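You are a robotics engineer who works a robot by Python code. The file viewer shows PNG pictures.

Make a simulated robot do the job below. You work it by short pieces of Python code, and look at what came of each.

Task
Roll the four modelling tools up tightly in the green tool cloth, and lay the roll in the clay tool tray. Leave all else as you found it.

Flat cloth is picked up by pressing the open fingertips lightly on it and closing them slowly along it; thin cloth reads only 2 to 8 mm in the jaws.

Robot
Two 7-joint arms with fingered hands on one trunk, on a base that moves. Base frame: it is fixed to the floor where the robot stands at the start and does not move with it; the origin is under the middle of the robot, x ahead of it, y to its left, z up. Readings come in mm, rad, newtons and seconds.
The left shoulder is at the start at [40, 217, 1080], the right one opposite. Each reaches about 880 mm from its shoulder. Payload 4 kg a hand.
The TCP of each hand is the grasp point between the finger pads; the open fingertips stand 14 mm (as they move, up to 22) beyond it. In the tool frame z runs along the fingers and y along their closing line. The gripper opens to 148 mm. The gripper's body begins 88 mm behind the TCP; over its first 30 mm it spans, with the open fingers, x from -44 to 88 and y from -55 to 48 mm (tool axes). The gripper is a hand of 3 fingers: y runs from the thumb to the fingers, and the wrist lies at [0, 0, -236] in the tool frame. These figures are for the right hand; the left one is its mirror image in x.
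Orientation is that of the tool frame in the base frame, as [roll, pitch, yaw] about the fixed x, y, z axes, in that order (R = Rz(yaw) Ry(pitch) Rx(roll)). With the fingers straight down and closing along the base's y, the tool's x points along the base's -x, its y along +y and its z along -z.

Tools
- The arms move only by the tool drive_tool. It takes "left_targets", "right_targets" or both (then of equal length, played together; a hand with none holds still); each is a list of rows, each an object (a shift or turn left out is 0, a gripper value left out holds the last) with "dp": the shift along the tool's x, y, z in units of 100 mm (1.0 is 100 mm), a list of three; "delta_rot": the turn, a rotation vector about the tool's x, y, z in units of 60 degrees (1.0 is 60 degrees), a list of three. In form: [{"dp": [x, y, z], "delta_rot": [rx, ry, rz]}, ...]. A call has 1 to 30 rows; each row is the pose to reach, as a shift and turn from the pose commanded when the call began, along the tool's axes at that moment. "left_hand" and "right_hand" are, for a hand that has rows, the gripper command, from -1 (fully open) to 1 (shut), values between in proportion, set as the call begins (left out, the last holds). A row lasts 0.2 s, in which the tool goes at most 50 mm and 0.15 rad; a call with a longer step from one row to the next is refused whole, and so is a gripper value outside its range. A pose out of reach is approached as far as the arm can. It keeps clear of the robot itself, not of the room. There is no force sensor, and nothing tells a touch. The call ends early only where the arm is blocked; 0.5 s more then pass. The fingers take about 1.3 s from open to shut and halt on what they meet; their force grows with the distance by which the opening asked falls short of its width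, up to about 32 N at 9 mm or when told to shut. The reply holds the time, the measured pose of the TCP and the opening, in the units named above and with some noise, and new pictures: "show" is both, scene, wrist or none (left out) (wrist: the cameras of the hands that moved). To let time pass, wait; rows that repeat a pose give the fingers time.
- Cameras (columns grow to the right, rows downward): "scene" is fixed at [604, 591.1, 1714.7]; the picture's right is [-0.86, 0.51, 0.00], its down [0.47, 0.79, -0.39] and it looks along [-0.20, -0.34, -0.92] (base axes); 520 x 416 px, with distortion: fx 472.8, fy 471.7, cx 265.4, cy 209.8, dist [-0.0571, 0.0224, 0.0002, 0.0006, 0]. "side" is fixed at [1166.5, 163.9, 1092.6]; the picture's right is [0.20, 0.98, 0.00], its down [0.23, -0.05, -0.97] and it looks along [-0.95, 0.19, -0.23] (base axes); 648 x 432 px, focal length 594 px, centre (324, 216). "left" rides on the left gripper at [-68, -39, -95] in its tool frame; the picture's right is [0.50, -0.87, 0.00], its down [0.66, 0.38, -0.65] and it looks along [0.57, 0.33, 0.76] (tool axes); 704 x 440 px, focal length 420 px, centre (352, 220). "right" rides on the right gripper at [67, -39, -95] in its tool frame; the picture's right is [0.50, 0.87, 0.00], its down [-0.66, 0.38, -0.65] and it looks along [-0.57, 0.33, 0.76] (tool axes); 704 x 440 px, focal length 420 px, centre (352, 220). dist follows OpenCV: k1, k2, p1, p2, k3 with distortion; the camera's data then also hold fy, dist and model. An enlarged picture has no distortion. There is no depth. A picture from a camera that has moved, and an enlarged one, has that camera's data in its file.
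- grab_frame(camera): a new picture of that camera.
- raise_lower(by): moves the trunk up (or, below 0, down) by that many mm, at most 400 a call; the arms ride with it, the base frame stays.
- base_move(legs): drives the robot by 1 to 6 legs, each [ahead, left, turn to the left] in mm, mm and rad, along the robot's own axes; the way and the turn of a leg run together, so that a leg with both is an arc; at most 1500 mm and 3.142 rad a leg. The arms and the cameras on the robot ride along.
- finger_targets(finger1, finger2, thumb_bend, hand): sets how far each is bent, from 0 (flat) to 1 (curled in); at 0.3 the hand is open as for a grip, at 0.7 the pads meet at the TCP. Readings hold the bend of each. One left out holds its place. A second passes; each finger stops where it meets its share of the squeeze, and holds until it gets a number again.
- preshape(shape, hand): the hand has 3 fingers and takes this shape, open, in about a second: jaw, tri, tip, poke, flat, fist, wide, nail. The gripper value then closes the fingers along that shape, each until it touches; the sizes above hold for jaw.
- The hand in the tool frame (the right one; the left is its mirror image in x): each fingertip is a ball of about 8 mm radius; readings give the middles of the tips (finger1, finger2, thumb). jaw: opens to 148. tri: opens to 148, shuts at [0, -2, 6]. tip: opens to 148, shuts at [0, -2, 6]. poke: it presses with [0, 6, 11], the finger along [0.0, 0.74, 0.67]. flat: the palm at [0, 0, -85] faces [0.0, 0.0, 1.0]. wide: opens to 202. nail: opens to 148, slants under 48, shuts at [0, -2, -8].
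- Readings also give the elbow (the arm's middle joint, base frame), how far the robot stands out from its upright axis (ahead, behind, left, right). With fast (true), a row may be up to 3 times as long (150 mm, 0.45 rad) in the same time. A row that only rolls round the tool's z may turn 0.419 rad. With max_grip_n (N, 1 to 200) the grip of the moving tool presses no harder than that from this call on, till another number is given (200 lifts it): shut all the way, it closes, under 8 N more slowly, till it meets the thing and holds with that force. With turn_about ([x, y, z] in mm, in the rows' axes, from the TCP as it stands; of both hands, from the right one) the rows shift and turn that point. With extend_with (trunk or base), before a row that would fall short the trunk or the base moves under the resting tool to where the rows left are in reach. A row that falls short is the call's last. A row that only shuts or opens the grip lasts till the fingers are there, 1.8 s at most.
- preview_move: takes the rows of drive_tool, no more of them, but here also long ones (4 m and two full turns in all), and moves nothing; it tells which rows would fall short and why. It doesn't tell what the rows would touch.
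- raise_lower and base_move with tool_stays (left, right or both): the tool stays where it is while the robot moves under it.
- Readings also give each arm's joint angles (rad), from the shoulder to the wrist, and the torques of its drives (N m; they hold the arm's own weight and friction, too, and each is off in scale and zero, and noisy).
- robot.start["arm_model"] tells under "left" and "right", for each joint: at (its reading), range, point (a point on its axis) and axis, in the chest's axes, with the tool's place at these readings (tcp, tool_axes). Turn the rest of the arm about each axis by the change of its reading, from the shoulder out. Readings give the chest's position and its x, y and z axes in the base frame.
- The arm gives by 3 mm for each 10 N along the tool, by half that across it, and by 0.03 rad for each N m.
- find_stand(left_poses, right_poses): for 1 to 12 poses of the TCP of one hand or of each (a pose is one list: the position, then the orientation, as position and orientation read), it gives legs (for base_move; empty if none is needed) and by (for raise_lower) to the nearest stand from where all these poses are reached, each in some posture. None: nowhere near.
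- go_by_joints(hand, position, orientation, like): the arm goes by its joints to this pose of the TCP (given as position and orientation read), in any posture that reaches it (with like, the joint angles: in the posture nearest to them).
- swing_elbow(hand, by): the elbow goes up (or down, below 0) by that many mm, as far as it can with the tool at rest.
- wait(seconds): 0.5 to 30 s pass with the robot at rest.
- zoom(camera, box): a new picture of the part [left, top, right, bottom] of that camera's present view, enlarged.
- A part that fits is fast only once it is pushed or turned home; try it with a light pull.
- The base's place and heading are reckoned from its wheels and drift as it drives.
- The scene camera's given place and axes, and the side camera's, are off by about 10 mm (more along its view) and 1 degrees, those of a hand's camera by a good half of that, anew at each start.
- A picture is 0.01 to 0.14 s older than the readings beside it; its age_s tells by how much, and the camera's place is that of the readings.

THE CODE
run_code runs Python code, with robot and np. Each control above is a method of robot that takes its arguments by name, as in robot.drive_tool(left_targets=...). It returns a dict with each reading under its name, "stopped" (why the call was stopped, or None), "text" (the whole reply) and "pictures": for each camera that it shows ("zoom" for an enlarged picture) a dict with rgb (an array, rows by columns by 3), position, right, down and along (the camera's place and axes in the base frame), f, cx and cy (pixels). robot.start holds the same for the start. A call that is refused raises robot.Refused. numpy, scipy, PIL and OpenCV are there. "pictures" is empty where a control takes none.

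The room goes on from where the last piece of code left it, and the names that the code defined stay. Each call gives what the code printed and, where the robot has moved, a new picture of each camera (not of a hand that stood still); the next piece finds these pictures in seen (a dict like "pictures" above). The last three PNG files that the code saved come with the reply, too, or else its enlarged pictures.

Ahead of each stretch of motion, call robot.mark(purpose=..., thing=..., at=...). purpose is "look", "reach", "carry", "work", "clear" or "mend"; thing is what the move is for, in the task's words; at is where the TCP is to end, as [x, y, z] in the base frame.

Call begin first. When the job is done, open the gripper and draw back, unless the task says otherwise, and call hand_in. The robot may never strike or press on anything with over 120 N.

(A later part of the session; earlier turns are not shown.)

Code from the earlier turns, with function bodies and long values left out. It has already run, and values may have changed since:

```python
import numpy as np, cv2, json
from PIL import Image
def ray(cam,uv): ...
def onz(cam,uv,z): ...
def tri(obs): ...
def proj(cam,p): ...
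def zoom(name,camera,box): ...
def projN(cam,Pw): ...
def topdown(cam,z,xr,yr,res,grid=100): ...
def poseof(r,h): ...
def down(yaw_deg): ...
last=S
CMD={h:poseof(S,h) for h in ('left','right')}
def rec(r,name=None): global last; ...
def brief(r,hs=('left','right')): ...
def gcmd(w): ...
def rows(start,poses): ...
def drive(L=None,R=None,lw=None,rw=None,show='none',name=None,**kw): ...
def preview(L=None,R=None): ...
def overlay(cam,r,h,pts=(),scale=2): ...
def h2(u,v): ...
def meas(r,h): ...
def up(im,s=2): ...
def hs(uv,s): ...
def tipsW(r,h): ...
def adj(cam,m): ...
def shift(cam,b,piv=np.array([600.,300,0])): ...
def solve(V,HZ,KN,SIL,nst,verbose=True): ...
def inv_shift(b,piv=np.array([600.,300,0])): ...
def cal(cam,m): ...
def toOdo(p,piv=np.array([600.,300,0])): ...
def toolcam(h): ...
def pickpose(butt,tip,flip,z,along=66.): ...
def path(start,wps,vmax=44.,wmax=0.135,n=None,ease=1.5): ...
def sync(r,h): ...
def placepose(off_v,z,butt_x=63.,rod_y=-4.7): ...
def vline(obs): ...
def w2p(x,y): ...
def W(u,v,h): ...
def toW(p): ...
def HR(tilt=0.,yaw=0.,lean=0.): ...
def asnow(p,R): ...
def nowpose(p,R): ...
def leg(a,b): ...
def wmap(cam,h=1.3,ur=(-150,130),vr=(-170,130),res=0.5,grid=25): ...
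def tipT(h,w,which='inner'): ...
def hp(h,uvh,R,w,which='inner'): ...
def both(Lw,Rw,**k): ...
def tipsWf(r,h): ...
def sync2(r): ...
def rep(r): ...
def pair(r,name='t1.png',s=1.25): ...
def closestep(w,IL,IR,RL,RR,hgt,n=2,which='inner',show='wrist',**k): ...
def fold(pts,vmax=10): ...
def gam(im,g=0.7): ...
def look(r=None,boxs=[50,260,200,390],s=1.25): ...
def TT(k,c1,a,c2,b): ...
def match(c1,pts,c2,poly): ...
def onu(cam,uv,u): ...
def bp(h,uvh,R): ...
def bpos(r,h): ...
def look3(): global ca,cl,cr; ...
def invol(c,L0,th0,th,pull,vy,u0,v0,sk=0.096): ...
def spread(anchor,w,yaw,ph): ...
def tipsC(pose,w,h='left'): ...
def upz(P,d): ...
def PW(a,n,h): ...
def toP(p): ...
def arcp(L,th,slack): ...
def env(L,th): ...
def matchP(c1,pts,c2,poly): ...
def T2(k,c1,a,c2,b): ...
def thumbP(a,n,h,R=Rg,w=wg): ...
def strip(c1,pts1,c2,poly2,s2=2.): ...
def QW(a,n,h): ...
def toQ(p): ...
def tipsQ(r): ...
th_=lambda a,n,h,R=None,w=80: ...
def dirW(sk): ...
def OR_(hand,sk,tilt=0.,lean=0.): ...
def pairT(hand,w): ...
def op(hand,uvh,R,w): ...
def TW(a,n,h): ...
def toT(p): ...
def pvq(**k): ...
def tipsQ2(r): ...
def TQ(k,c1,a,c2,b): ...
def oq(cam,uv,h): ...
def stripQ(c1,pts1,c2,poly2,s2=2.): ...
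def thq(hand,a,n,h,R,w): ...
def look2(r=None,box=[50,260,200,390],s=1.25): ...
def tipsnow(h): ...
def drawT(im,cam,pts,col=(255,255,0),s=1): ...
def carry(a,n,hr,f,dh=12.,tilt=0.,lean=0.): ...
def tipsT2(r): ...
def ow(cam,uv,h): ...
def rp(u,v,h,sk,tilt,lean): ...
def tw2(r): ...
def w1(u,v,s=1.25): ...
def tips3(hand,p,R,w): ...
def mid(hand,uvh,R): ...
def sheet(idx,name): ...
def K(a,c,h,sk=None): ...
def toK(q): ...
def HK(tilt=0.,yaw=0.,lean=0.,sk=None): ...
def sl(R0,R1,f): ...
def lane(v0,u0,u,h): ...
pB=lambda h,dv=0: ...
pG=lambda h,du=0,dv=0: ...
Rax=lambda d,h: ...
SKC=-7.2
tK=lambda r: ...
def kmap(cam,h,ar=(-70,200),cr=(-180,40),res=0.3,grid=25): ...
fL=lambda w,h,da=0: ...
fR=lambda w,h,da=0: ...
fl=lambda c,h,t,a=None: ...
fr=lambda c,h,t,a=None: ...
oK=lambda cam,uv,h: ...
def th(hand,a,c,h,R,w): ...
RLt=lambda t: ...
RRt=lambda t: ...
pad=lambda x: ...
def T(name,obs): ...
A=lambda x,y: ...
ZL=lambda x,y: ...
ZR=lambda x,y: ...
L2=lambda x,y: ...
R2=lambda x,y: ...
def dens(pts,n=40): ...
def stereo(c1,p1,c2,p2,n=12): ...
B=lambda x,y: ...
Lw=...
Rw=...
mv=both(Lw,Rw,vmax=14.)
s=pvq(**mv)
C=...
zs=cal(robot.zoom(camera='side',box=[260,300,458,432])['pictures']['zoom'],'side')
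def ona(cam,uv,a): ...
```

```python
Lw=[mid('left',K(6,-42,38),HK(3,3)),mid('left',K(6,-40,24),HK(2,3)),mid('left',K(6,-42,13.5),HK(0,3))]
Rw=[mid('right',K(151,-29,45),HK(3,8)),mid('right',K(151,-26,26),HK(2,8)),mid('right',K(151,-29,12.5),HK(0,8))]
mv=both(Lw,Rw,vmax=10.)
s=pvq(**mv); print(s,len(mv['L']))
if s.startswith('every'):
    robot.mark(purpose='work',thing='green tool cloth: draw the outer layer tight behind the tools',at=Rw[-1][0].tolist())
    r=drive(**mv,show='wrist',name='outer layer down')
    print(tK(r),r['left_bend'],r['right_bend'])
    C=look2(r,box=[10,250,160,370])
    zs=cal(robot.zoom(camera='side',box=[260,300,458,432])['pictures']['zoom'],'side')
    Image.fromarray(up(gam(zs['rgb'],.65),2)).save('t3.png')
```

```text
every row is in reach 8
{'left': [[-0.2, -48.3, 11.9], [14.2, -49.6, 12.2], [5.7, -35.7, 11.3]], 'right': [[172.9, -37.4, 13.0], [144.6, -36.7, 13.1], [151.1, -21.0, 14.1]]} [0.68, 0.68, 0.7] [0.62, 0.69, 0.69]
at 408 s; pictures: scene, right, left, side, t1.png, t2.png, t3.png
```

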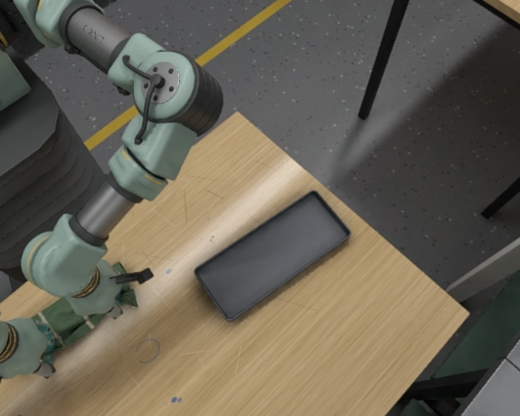

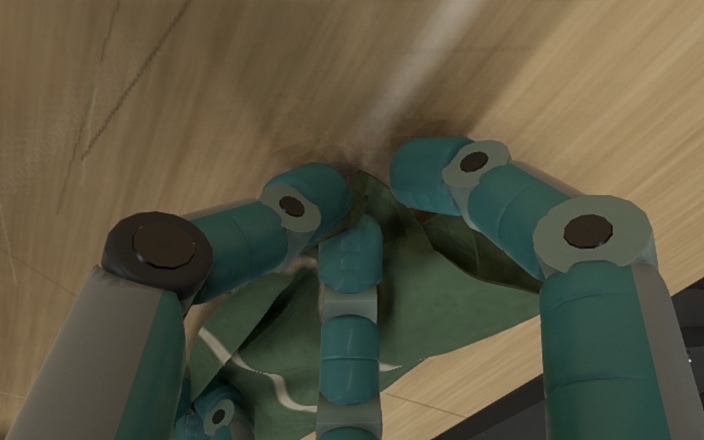

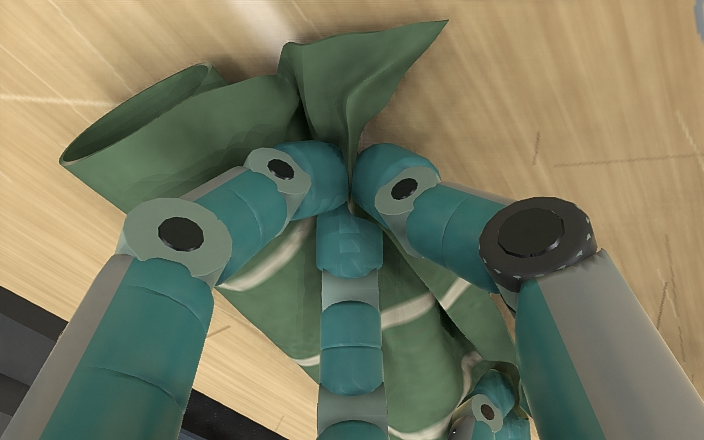

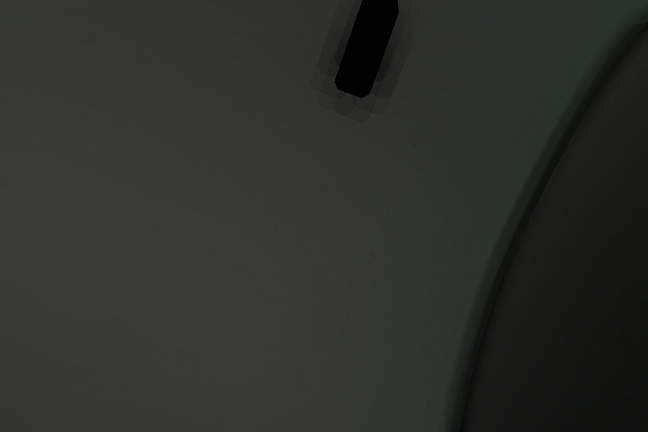

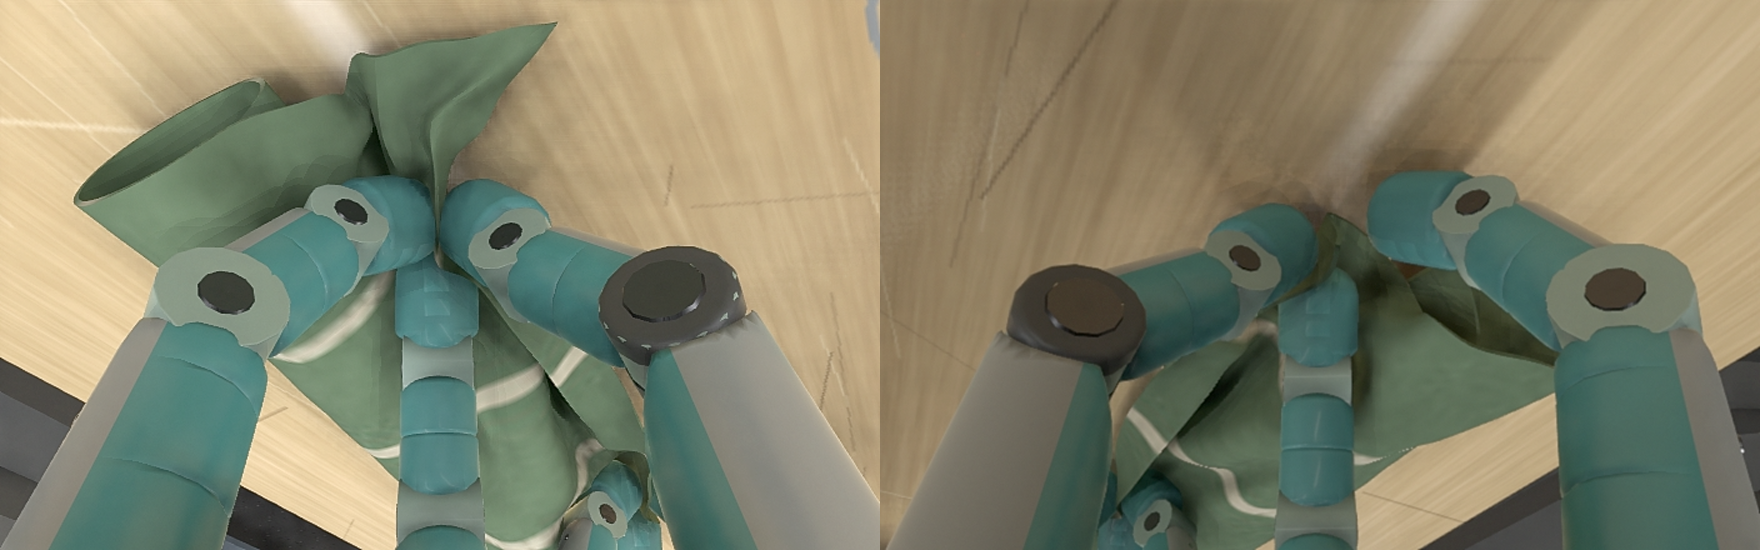

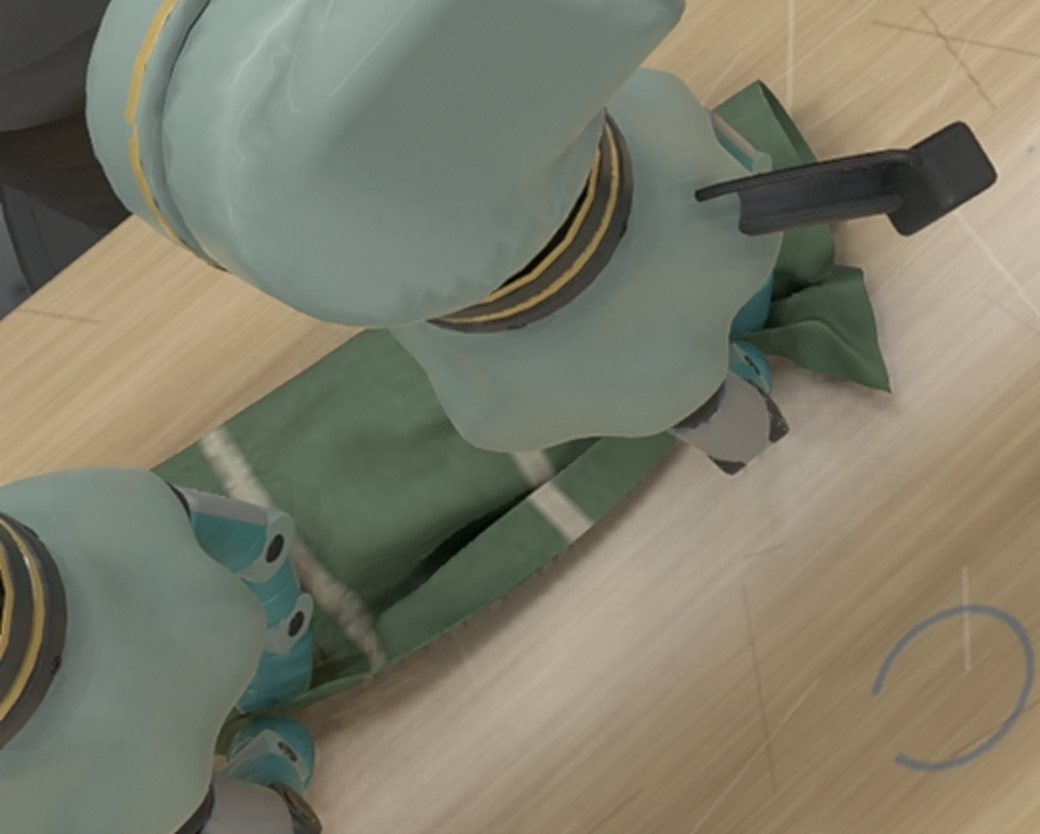

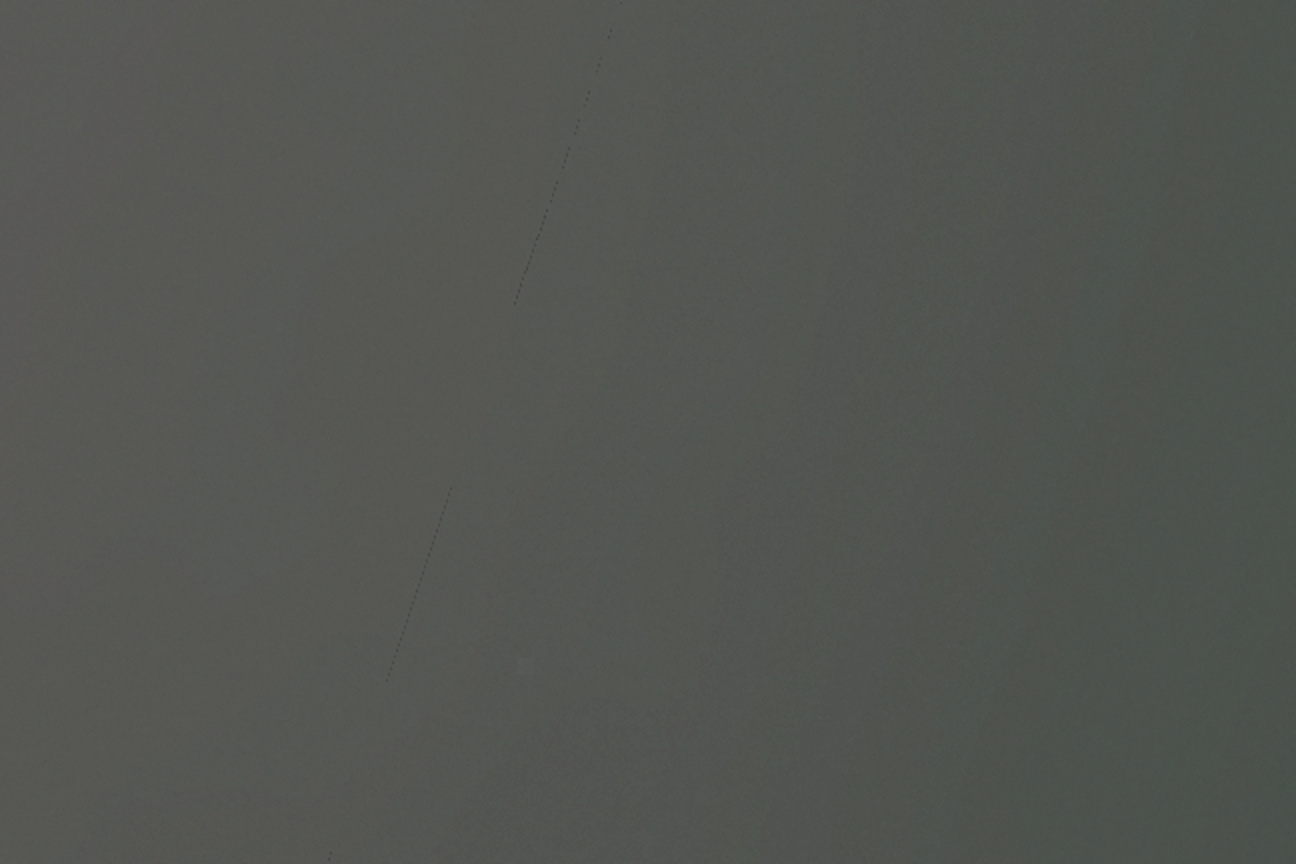

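```python
Image.fromarray(np.vstack([kmap(C['scene'],12,ar=(-70,210),cr=(-130,10),res=0.25),kmap(C['right'],9,ar=(-70,210),cr=(-130,10),res=0.25)])).save('t2.png')
Image.fromarray(kmap(C['left'],8,ar=(-70,210),cr=(-130,10),res=0.25)).save('t3.png')
wr=cal(robot.zoom(camera='right',box=[280,130,600,330])['pictures']['zoom'],'right')
Image.fromarray(up(gam(wr['rgb'],.45),1.6)).save('t1.png')
print(last['right_elbow'])
```

```text
[1152.5, 276.8, 1050.7]
at 410 s; pictures: t2.png, t3.png, t1.png
```

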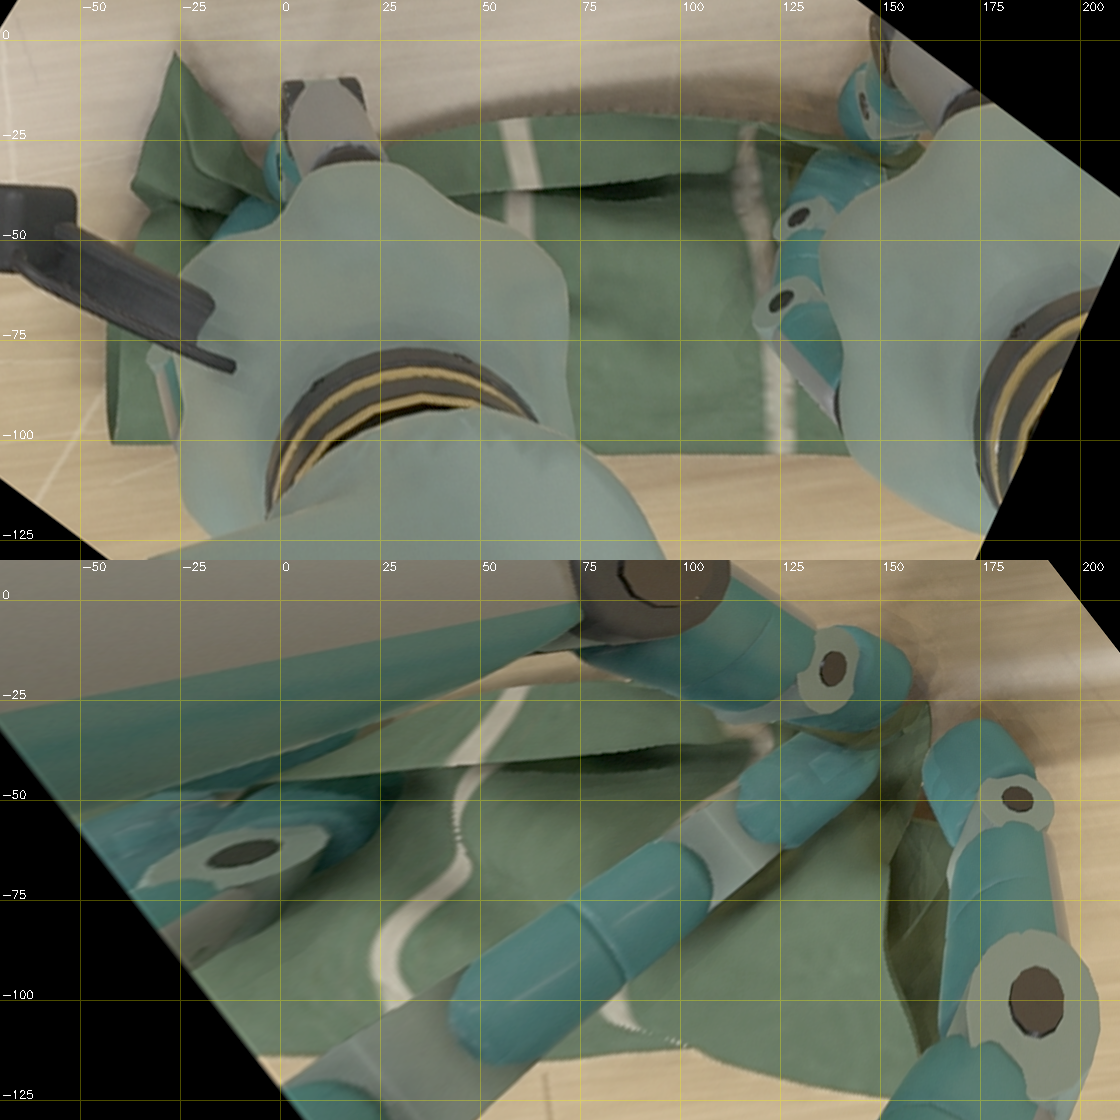

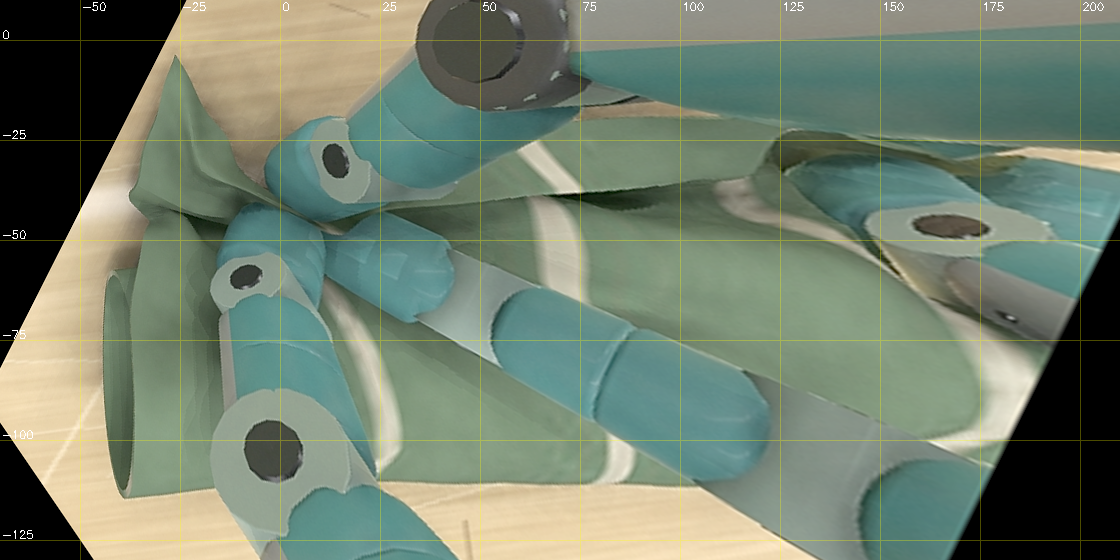

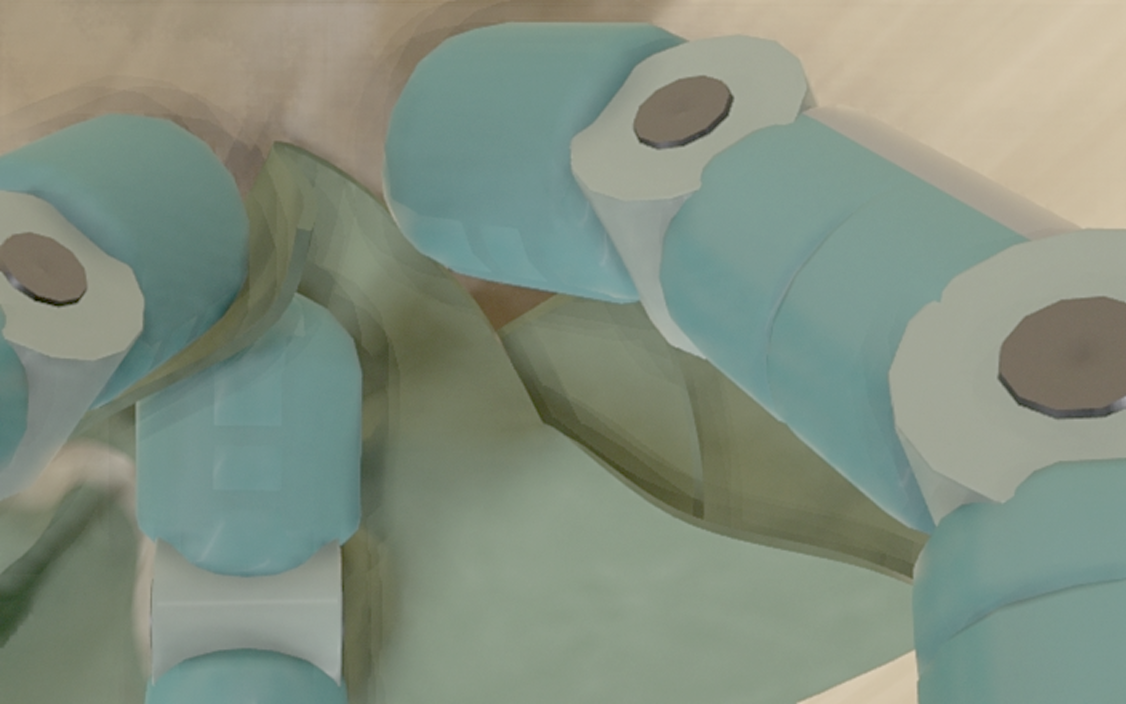

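```python
m1=dict(L=path(CMD['left'],[mid('left',K(6,-33,13.0),HK(0,3))],n=4),R=path(CMD['right'],[mid('right',K(151,-20,11.5),HK(0,8))],n=4))
robot.mark(purpose='work',thing='green tool cloth: pull the wrap tight',at=m1['R'][-1][0].tolist())
r=drive(**m1,show='wrist',name='snug pull')
print(tK(r),r['left_bend'],r['right_bend'])
C=look2(r,box=[10,250,160,370])
Image.fromarray(np.vstack([kmap(C['scene'],12,ar=(-70,210),cr=(-130,10),res=0.25),kmap(C['left'],8,ar=(-70,210),cr=(-130,10),res=0.25)])).save('t2.png')
```

```text
{'left': [[-0.1, -41.0, 10.3], [14.3, -41.7, 10.9], [5.8, -27.8, 10.0]], 'right': [[172.3, -28.5, 11.1], [144.1, -27.8, 11.2], [150.6, -12.2, 12.2]]} [0.68, 0.68, 0.7] [0.62, 0.69, 0.69]
at 411 s; pictures: scene, right, left, side, t1.png, t2.png
```

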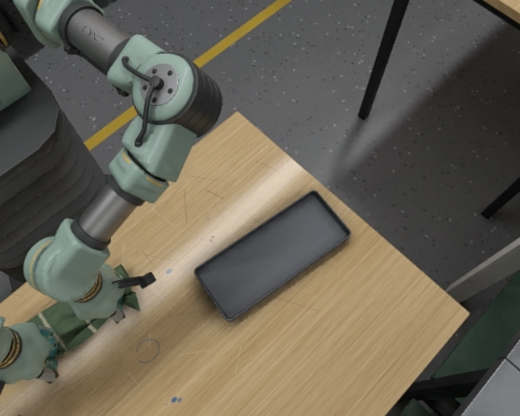

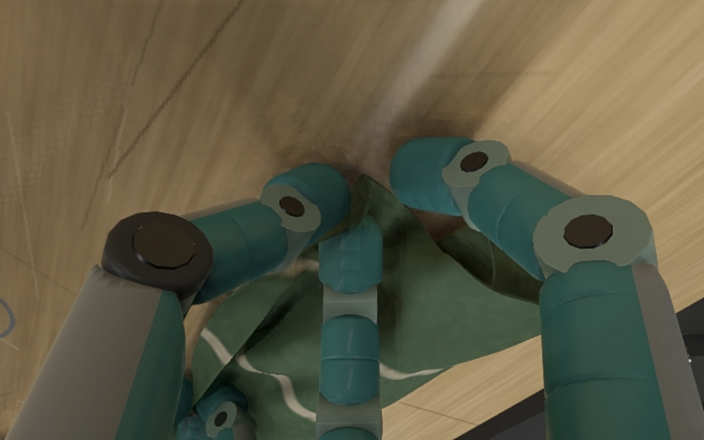

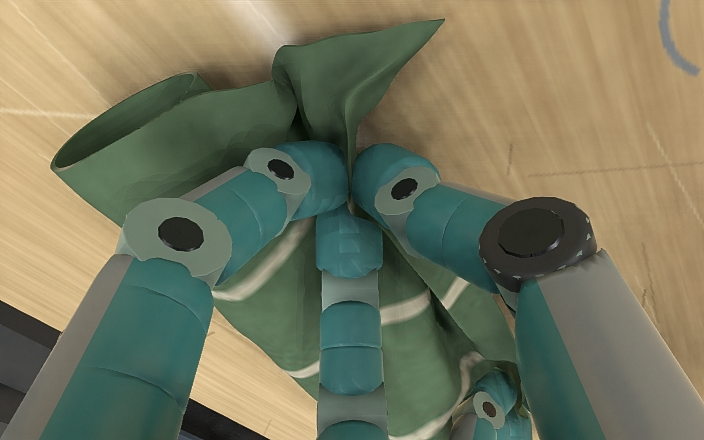

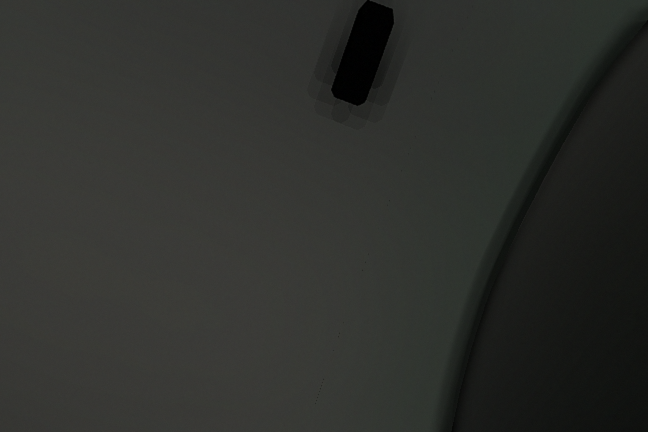

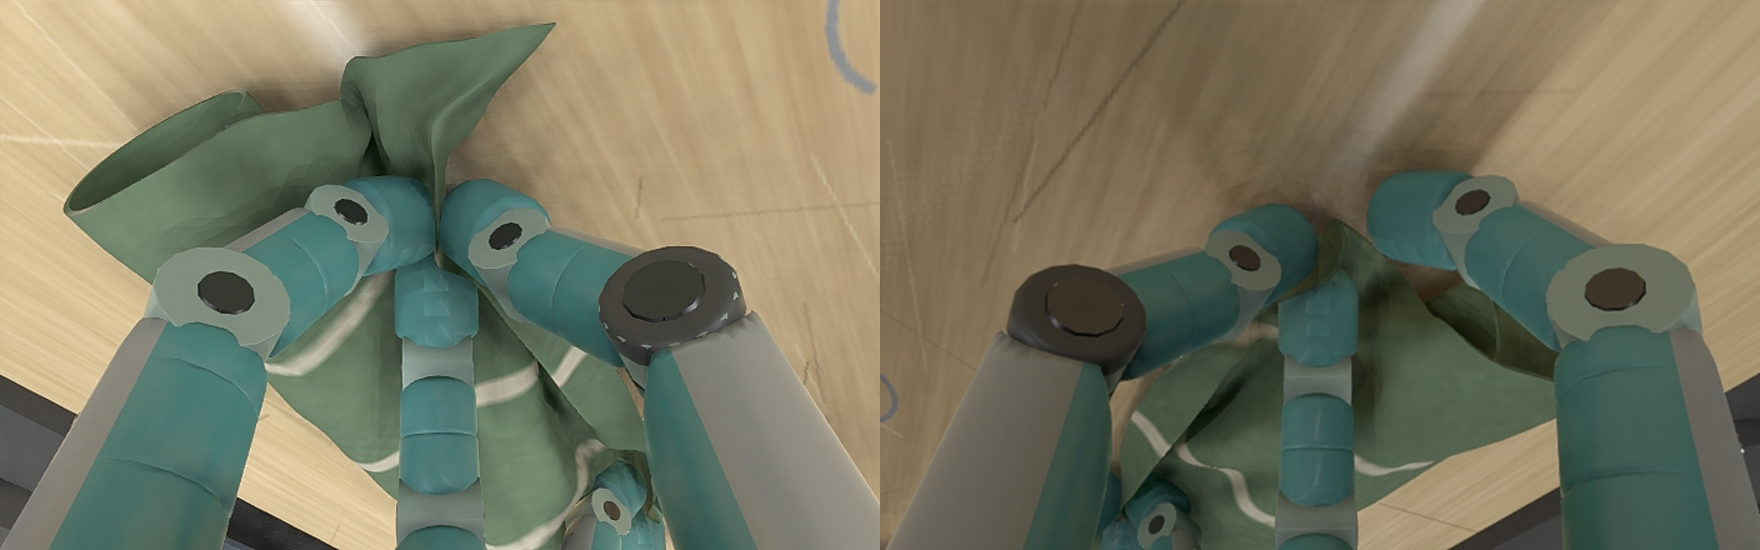

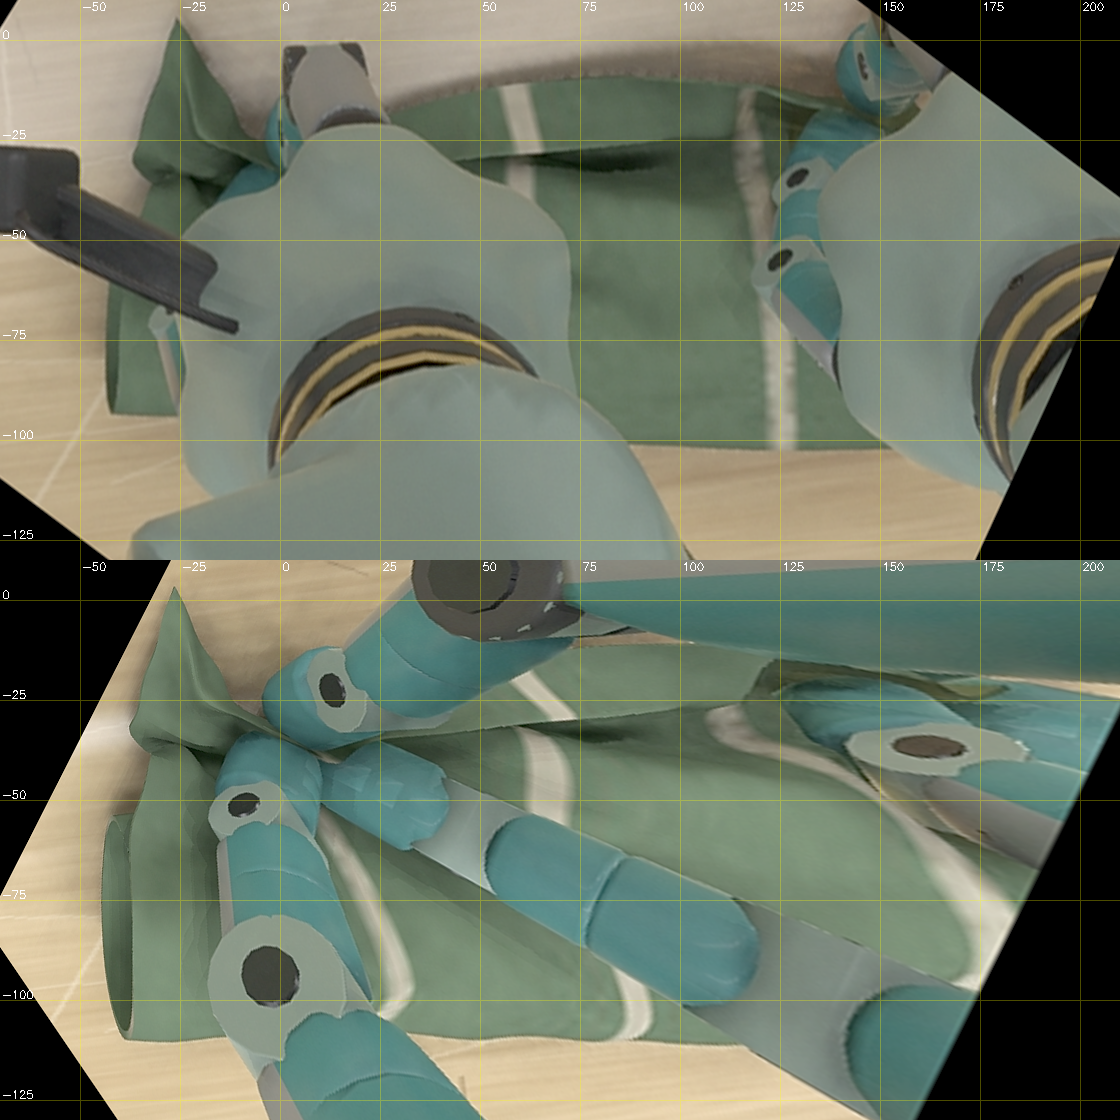

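```python
Image.fromarray(np.vstack([kmap(C['right'],9,ar=(-70,210),cr=(-130,10),res=0.25),kmap(C['right'],30,ar=(-70,210),cr=(-130,10),res=0.25)])).save('t2.png')
print('s3 front',[ona(C['right'],w1(x-880,y),124).tolist() for x,y in [(1360,468),(1385,470),(1410,467),(1432,463)]])
print('mid',[ona(C['right'],w1(x-880,y),61).tolist() for x,y in [(1133,413),(1175,455),(1190,462),(1225,470),(1240,495),(1255,515),(1272,525)]])
print('s3 left cam',[ona(C['left'],w1(x,y),122).tolist() for x,y in [(598,445),(585,462),(580,490),(565,520),(545,540),(520,547)]])
print('mid left cam',[ona(C['left'],w1(x,y),61).tolist() for x,y in [(585,355),(558,385),(535,378),(505,390),(480,395),(397,460),(375,466),(358,466)]])
print('s1 left cam',[ona(C['left'],w1(x,y),8).tolist() for x,y in [(385,280),(360,315),(320,350),(290,367),(270,370)]])
```

```text
s3 front [[124.0, -54.6, 42.7], [124.0, -63.3, 40.3], [124.0, -73.0, 36.1], [124.0, -82.5, 31.5]]
mid [[61.0, -13.5, 9.7], [61.0, -30.8, 18.4], [61.0, -36.5, 18.9], [61.0, -49.6, 17.2], [61.0, -56.6, 23.9], [61.0, -63.2, 28.8], [61.0, -70.3, 30.2]]
s3 left cam [[122.0, -29.6, 1.9], [122.0, -35.6, 7.2], [122.0, -39.5, 16.9], [122.0, -46.7, 26.0], [122.0, -54.8, 31.2], [122.0, -64.0, 31.8]]
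mid left cam [[61.0, -17.8, 9.8], [61.0, -27.1, 17.1], [61.0, -33.2, 12.5], [61.0, -42.7, 13.5], [61.0, -50.6, 12.7], [61.0, -78.2, 26.7], [61.0, -85.7, 26.7], [61.0, -92.0, 25.1]]
s1 left cam [[8.0, -51.8, 13.8], [8.0, -57.6, 23.0], [8.0, -67.3, 29.7], [8.0, -75.1, 31.7], [8.0, -81.2, 30.3]]
at 411 s; pictures: t2.png
```

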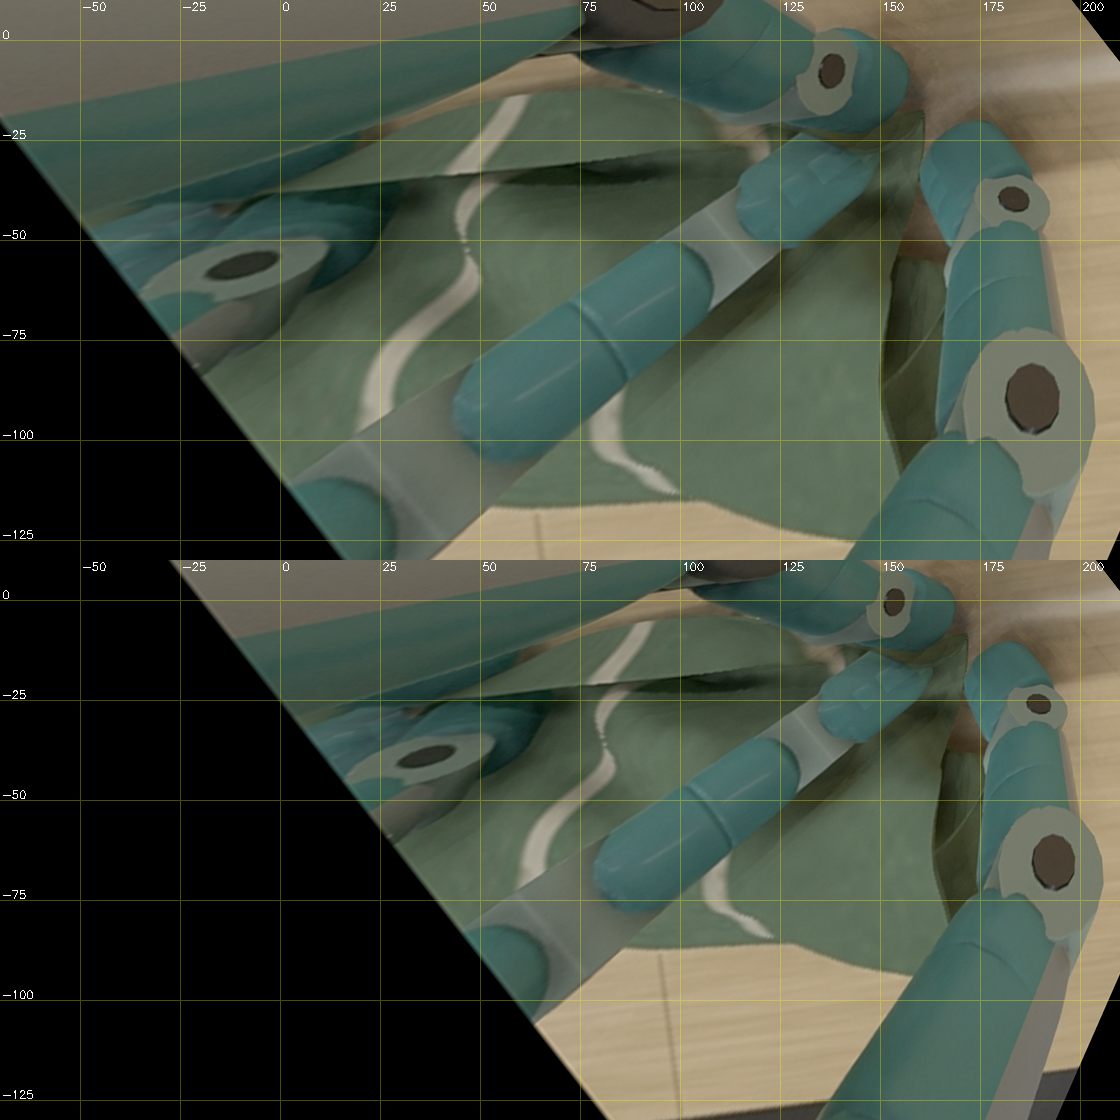

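```python
Lw=[mid('left',K(6,-25,14),HK(0,3))+(6.,),mid('left',K(4,-25,30),HK(0,0))+(14.,),mid('left',K(-4,-34,55),HK(2,-6))]
Rw=[mid('right',K(151,-10,12.5),HK(0,8))+(6.,),mid('right',K(152,-10,30),HK(0,10))+(14.,),mid('right',K(157,-24,57),HK(2,14))]
m1=both(Lw,Rw,vmax=24.,ease=1.0)
RoL=OR_('left',SKC,6); RoR=OR_('right',SKC,8)
sv=dict(CMD); CMD['left']=m1['L'][-1]; CMD['right']=m1['R'][-1]
m2=both([op('left',K(-32,-74,72),RoL,72)],[op('right',K(162,-76,72),RoR,72)],vmax=30.,ease=1.0); CMD.update(sv)
s=pvq(L=m1['L']+m2['L'],R=m1['R']+m2['R']); print(s,len(m1['L']),len(m2['L']))
for hnd,k in (('left','L'),('right','R')): print([toK(t).round(1).tolist() for t in tips3(hnd,*m2[k][-1],72)])
if s.startswith('every'):
    robot.mark(purpose='clear',thing='hem of the green tool cloth',at=m1['R'][-1][0].tolist())
    r=drive(**m1,lw=24,rw=26,max_grip_n=200,name='release outer hem')
    robot.mark(purpose='reach',thing='ends of the roll',at=m2['R'][-1][0].tolist())
    r=drive(**m2,lw=72,rw=72,show='wrist',name='over ends')
    print(tK(r),r['left_bend'],r['right_bend'])
    C=look2(r,box=[10,245,160,365])
    Image.fromarray(kmap(C['scene'],12,ar=(-70,210),cr=(-130,20),res=0.22)).save('t3.png')
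```

```text
every row is in reach 6 5
[[-98.0, -74.0, 72.0], [-32.0, -111.9, 68.0], [-32.0, -36.1, 76.0]]
[[228.0, -76.0, 72.0], [162.0, -113.7, 66.7], [162.0, -38.3, 77.3]]
{'left': [[-97.8, -73.4, 71.4], [-32.5, -112.2, 68.4], [-31.1, -36.3, 75.7]], 'right': [[227.3, -75.3, 71.4], [161.4, -112.7, 65.9], [161.0, -37.8, 76.4]]} [0.51, 0.51, 0.51] [0.51, 0.51, 0.51]
at 415 s; pictures: scene, right, left, side, t1.png, t2.png, t3.png
```

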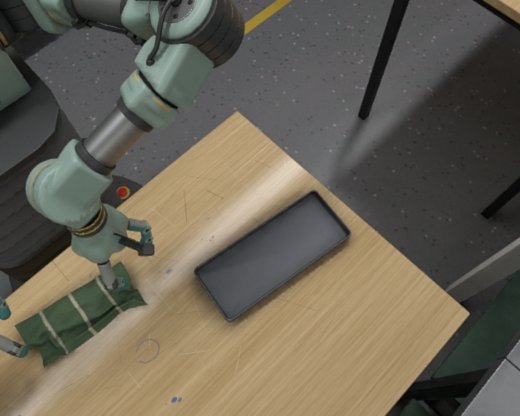

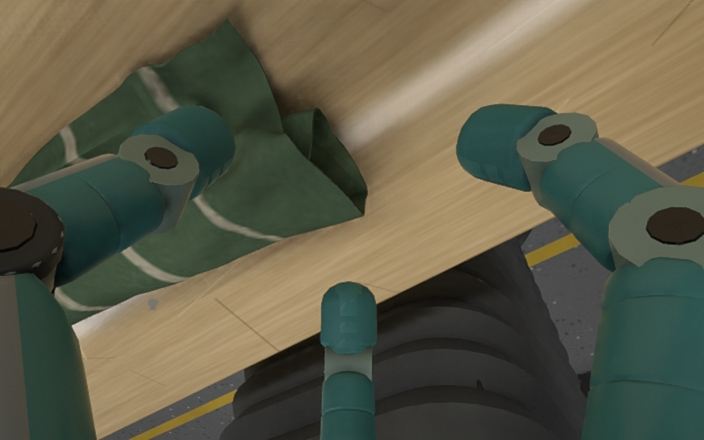

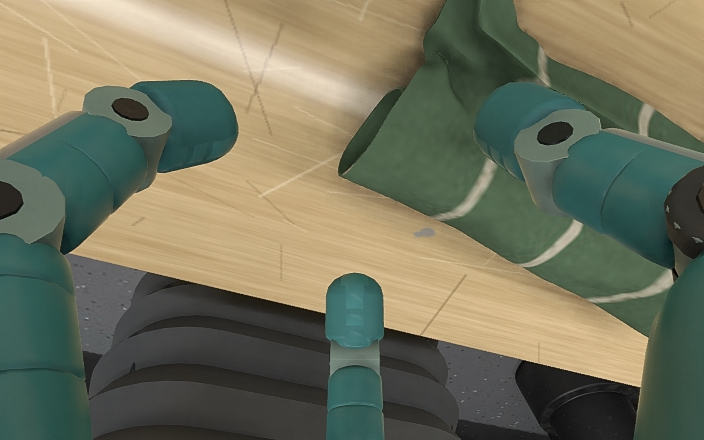

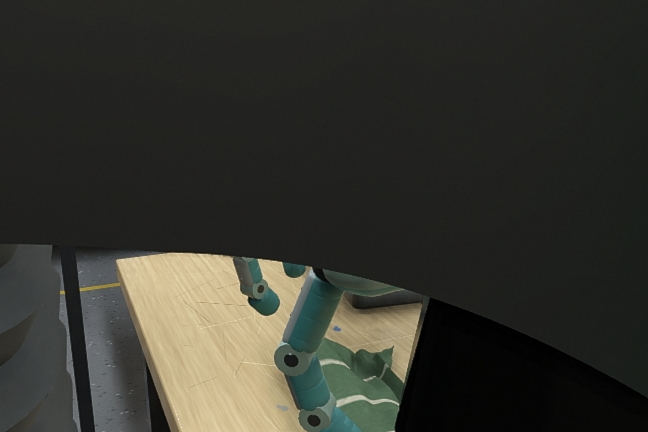

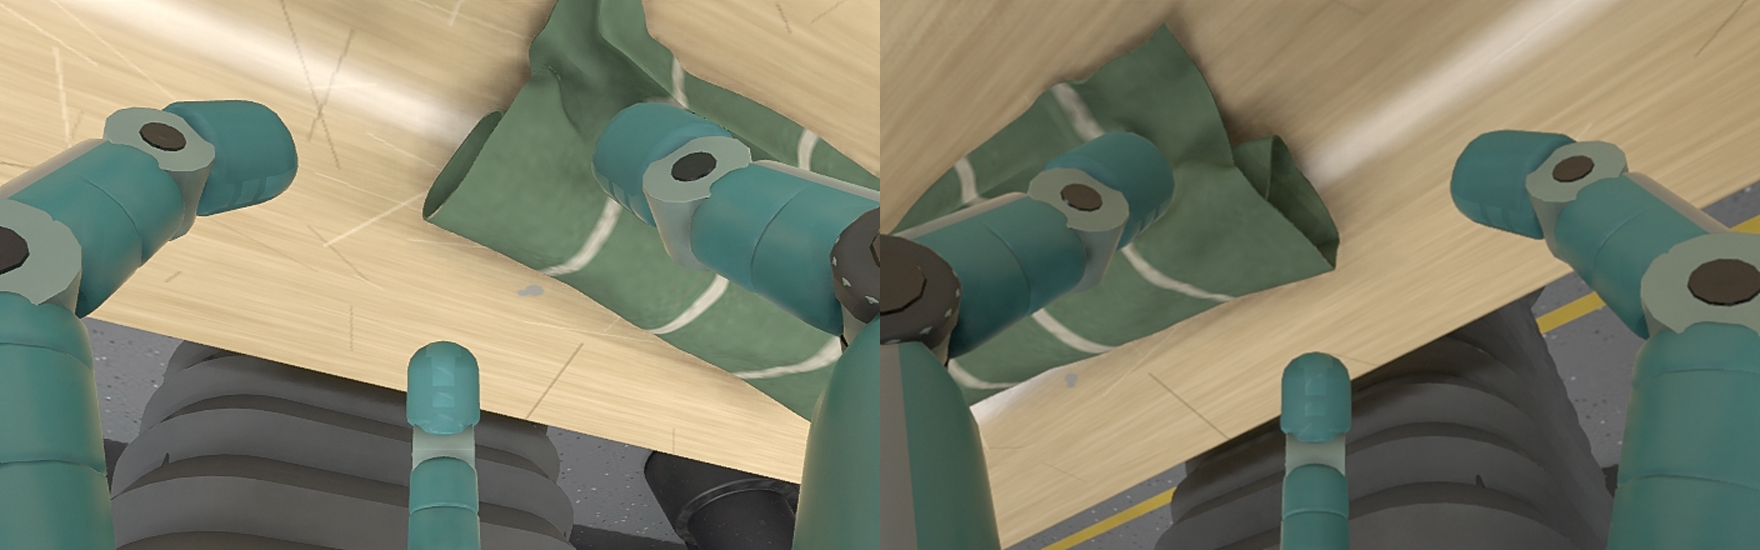

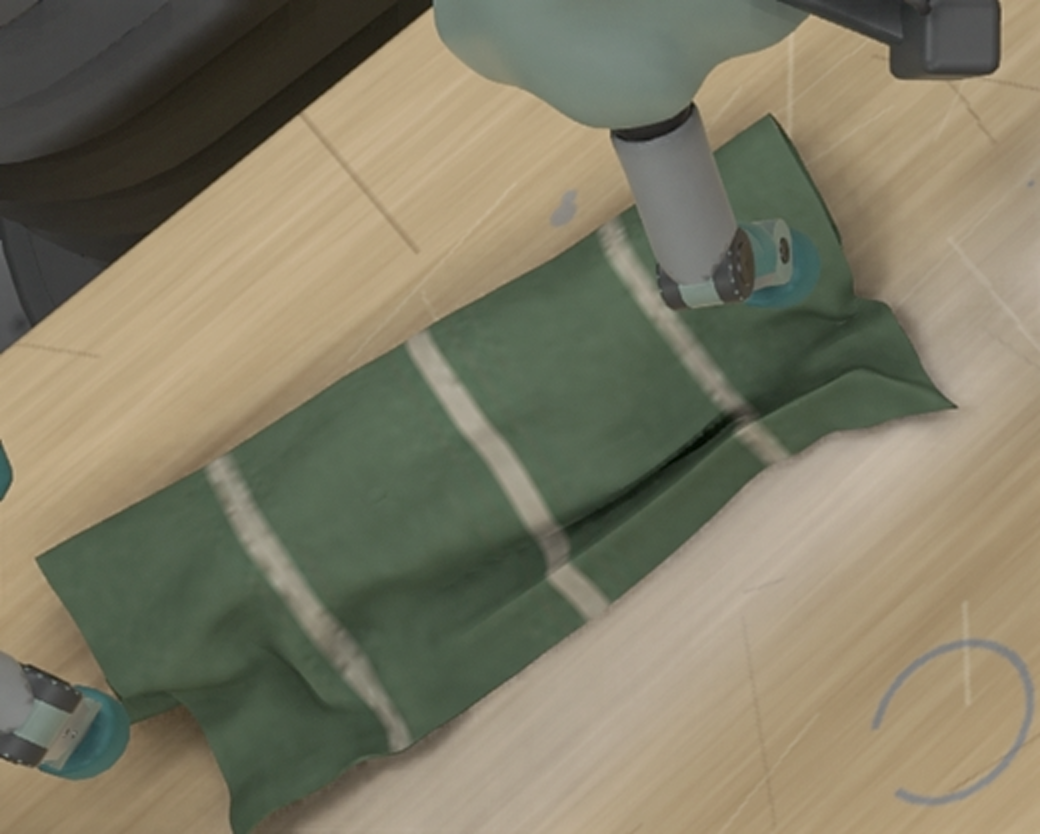

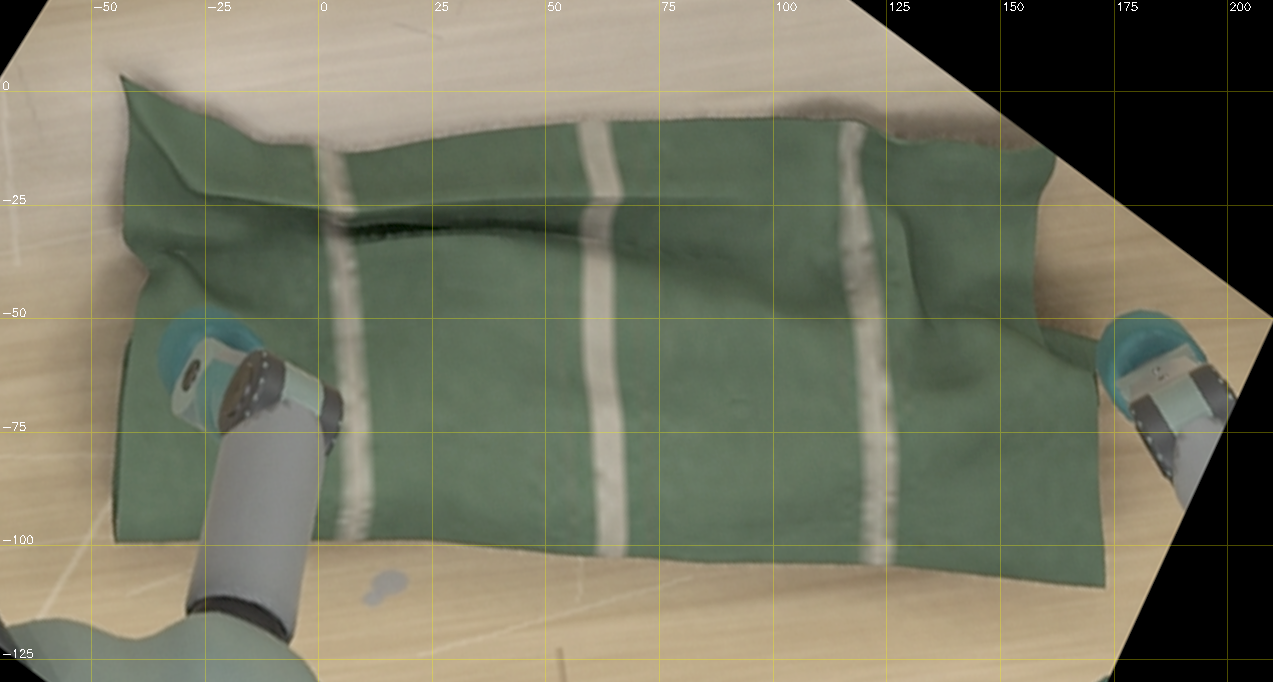

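```python
wl=cal(robot.zoom(camera='left',box=[300,0,620,200])['pictures']['zoom'],'left')
wr=cal(robot.zoom(camera='right',box=[90,10,442,230])['pictures']['zoom'],'right')
zl=cal(robot.zoom(camera='scene',box=[90,250,165,310])['pictures']['zoom'],'scene')
zr=cal(robot.zoom(camera='scene',box=[5,305,85,369])['pictures']['zoom'],'scene')
Image.fromarray(up(gam(wl['rgb'],.55),1.6)).save('t1.png')
Image.fromarray(up(gam(wr['rgb'],.55),1.6)).save('t2.png')
Image.fromarray(np.hstack([up(gam(zr['rgb'],.6),1.7),up(gam(zl['rgb'],.6),1.7)])).save('t3.png')
```

```text
at 415 s; pictures: t1.png, t2.png, t3.png
```

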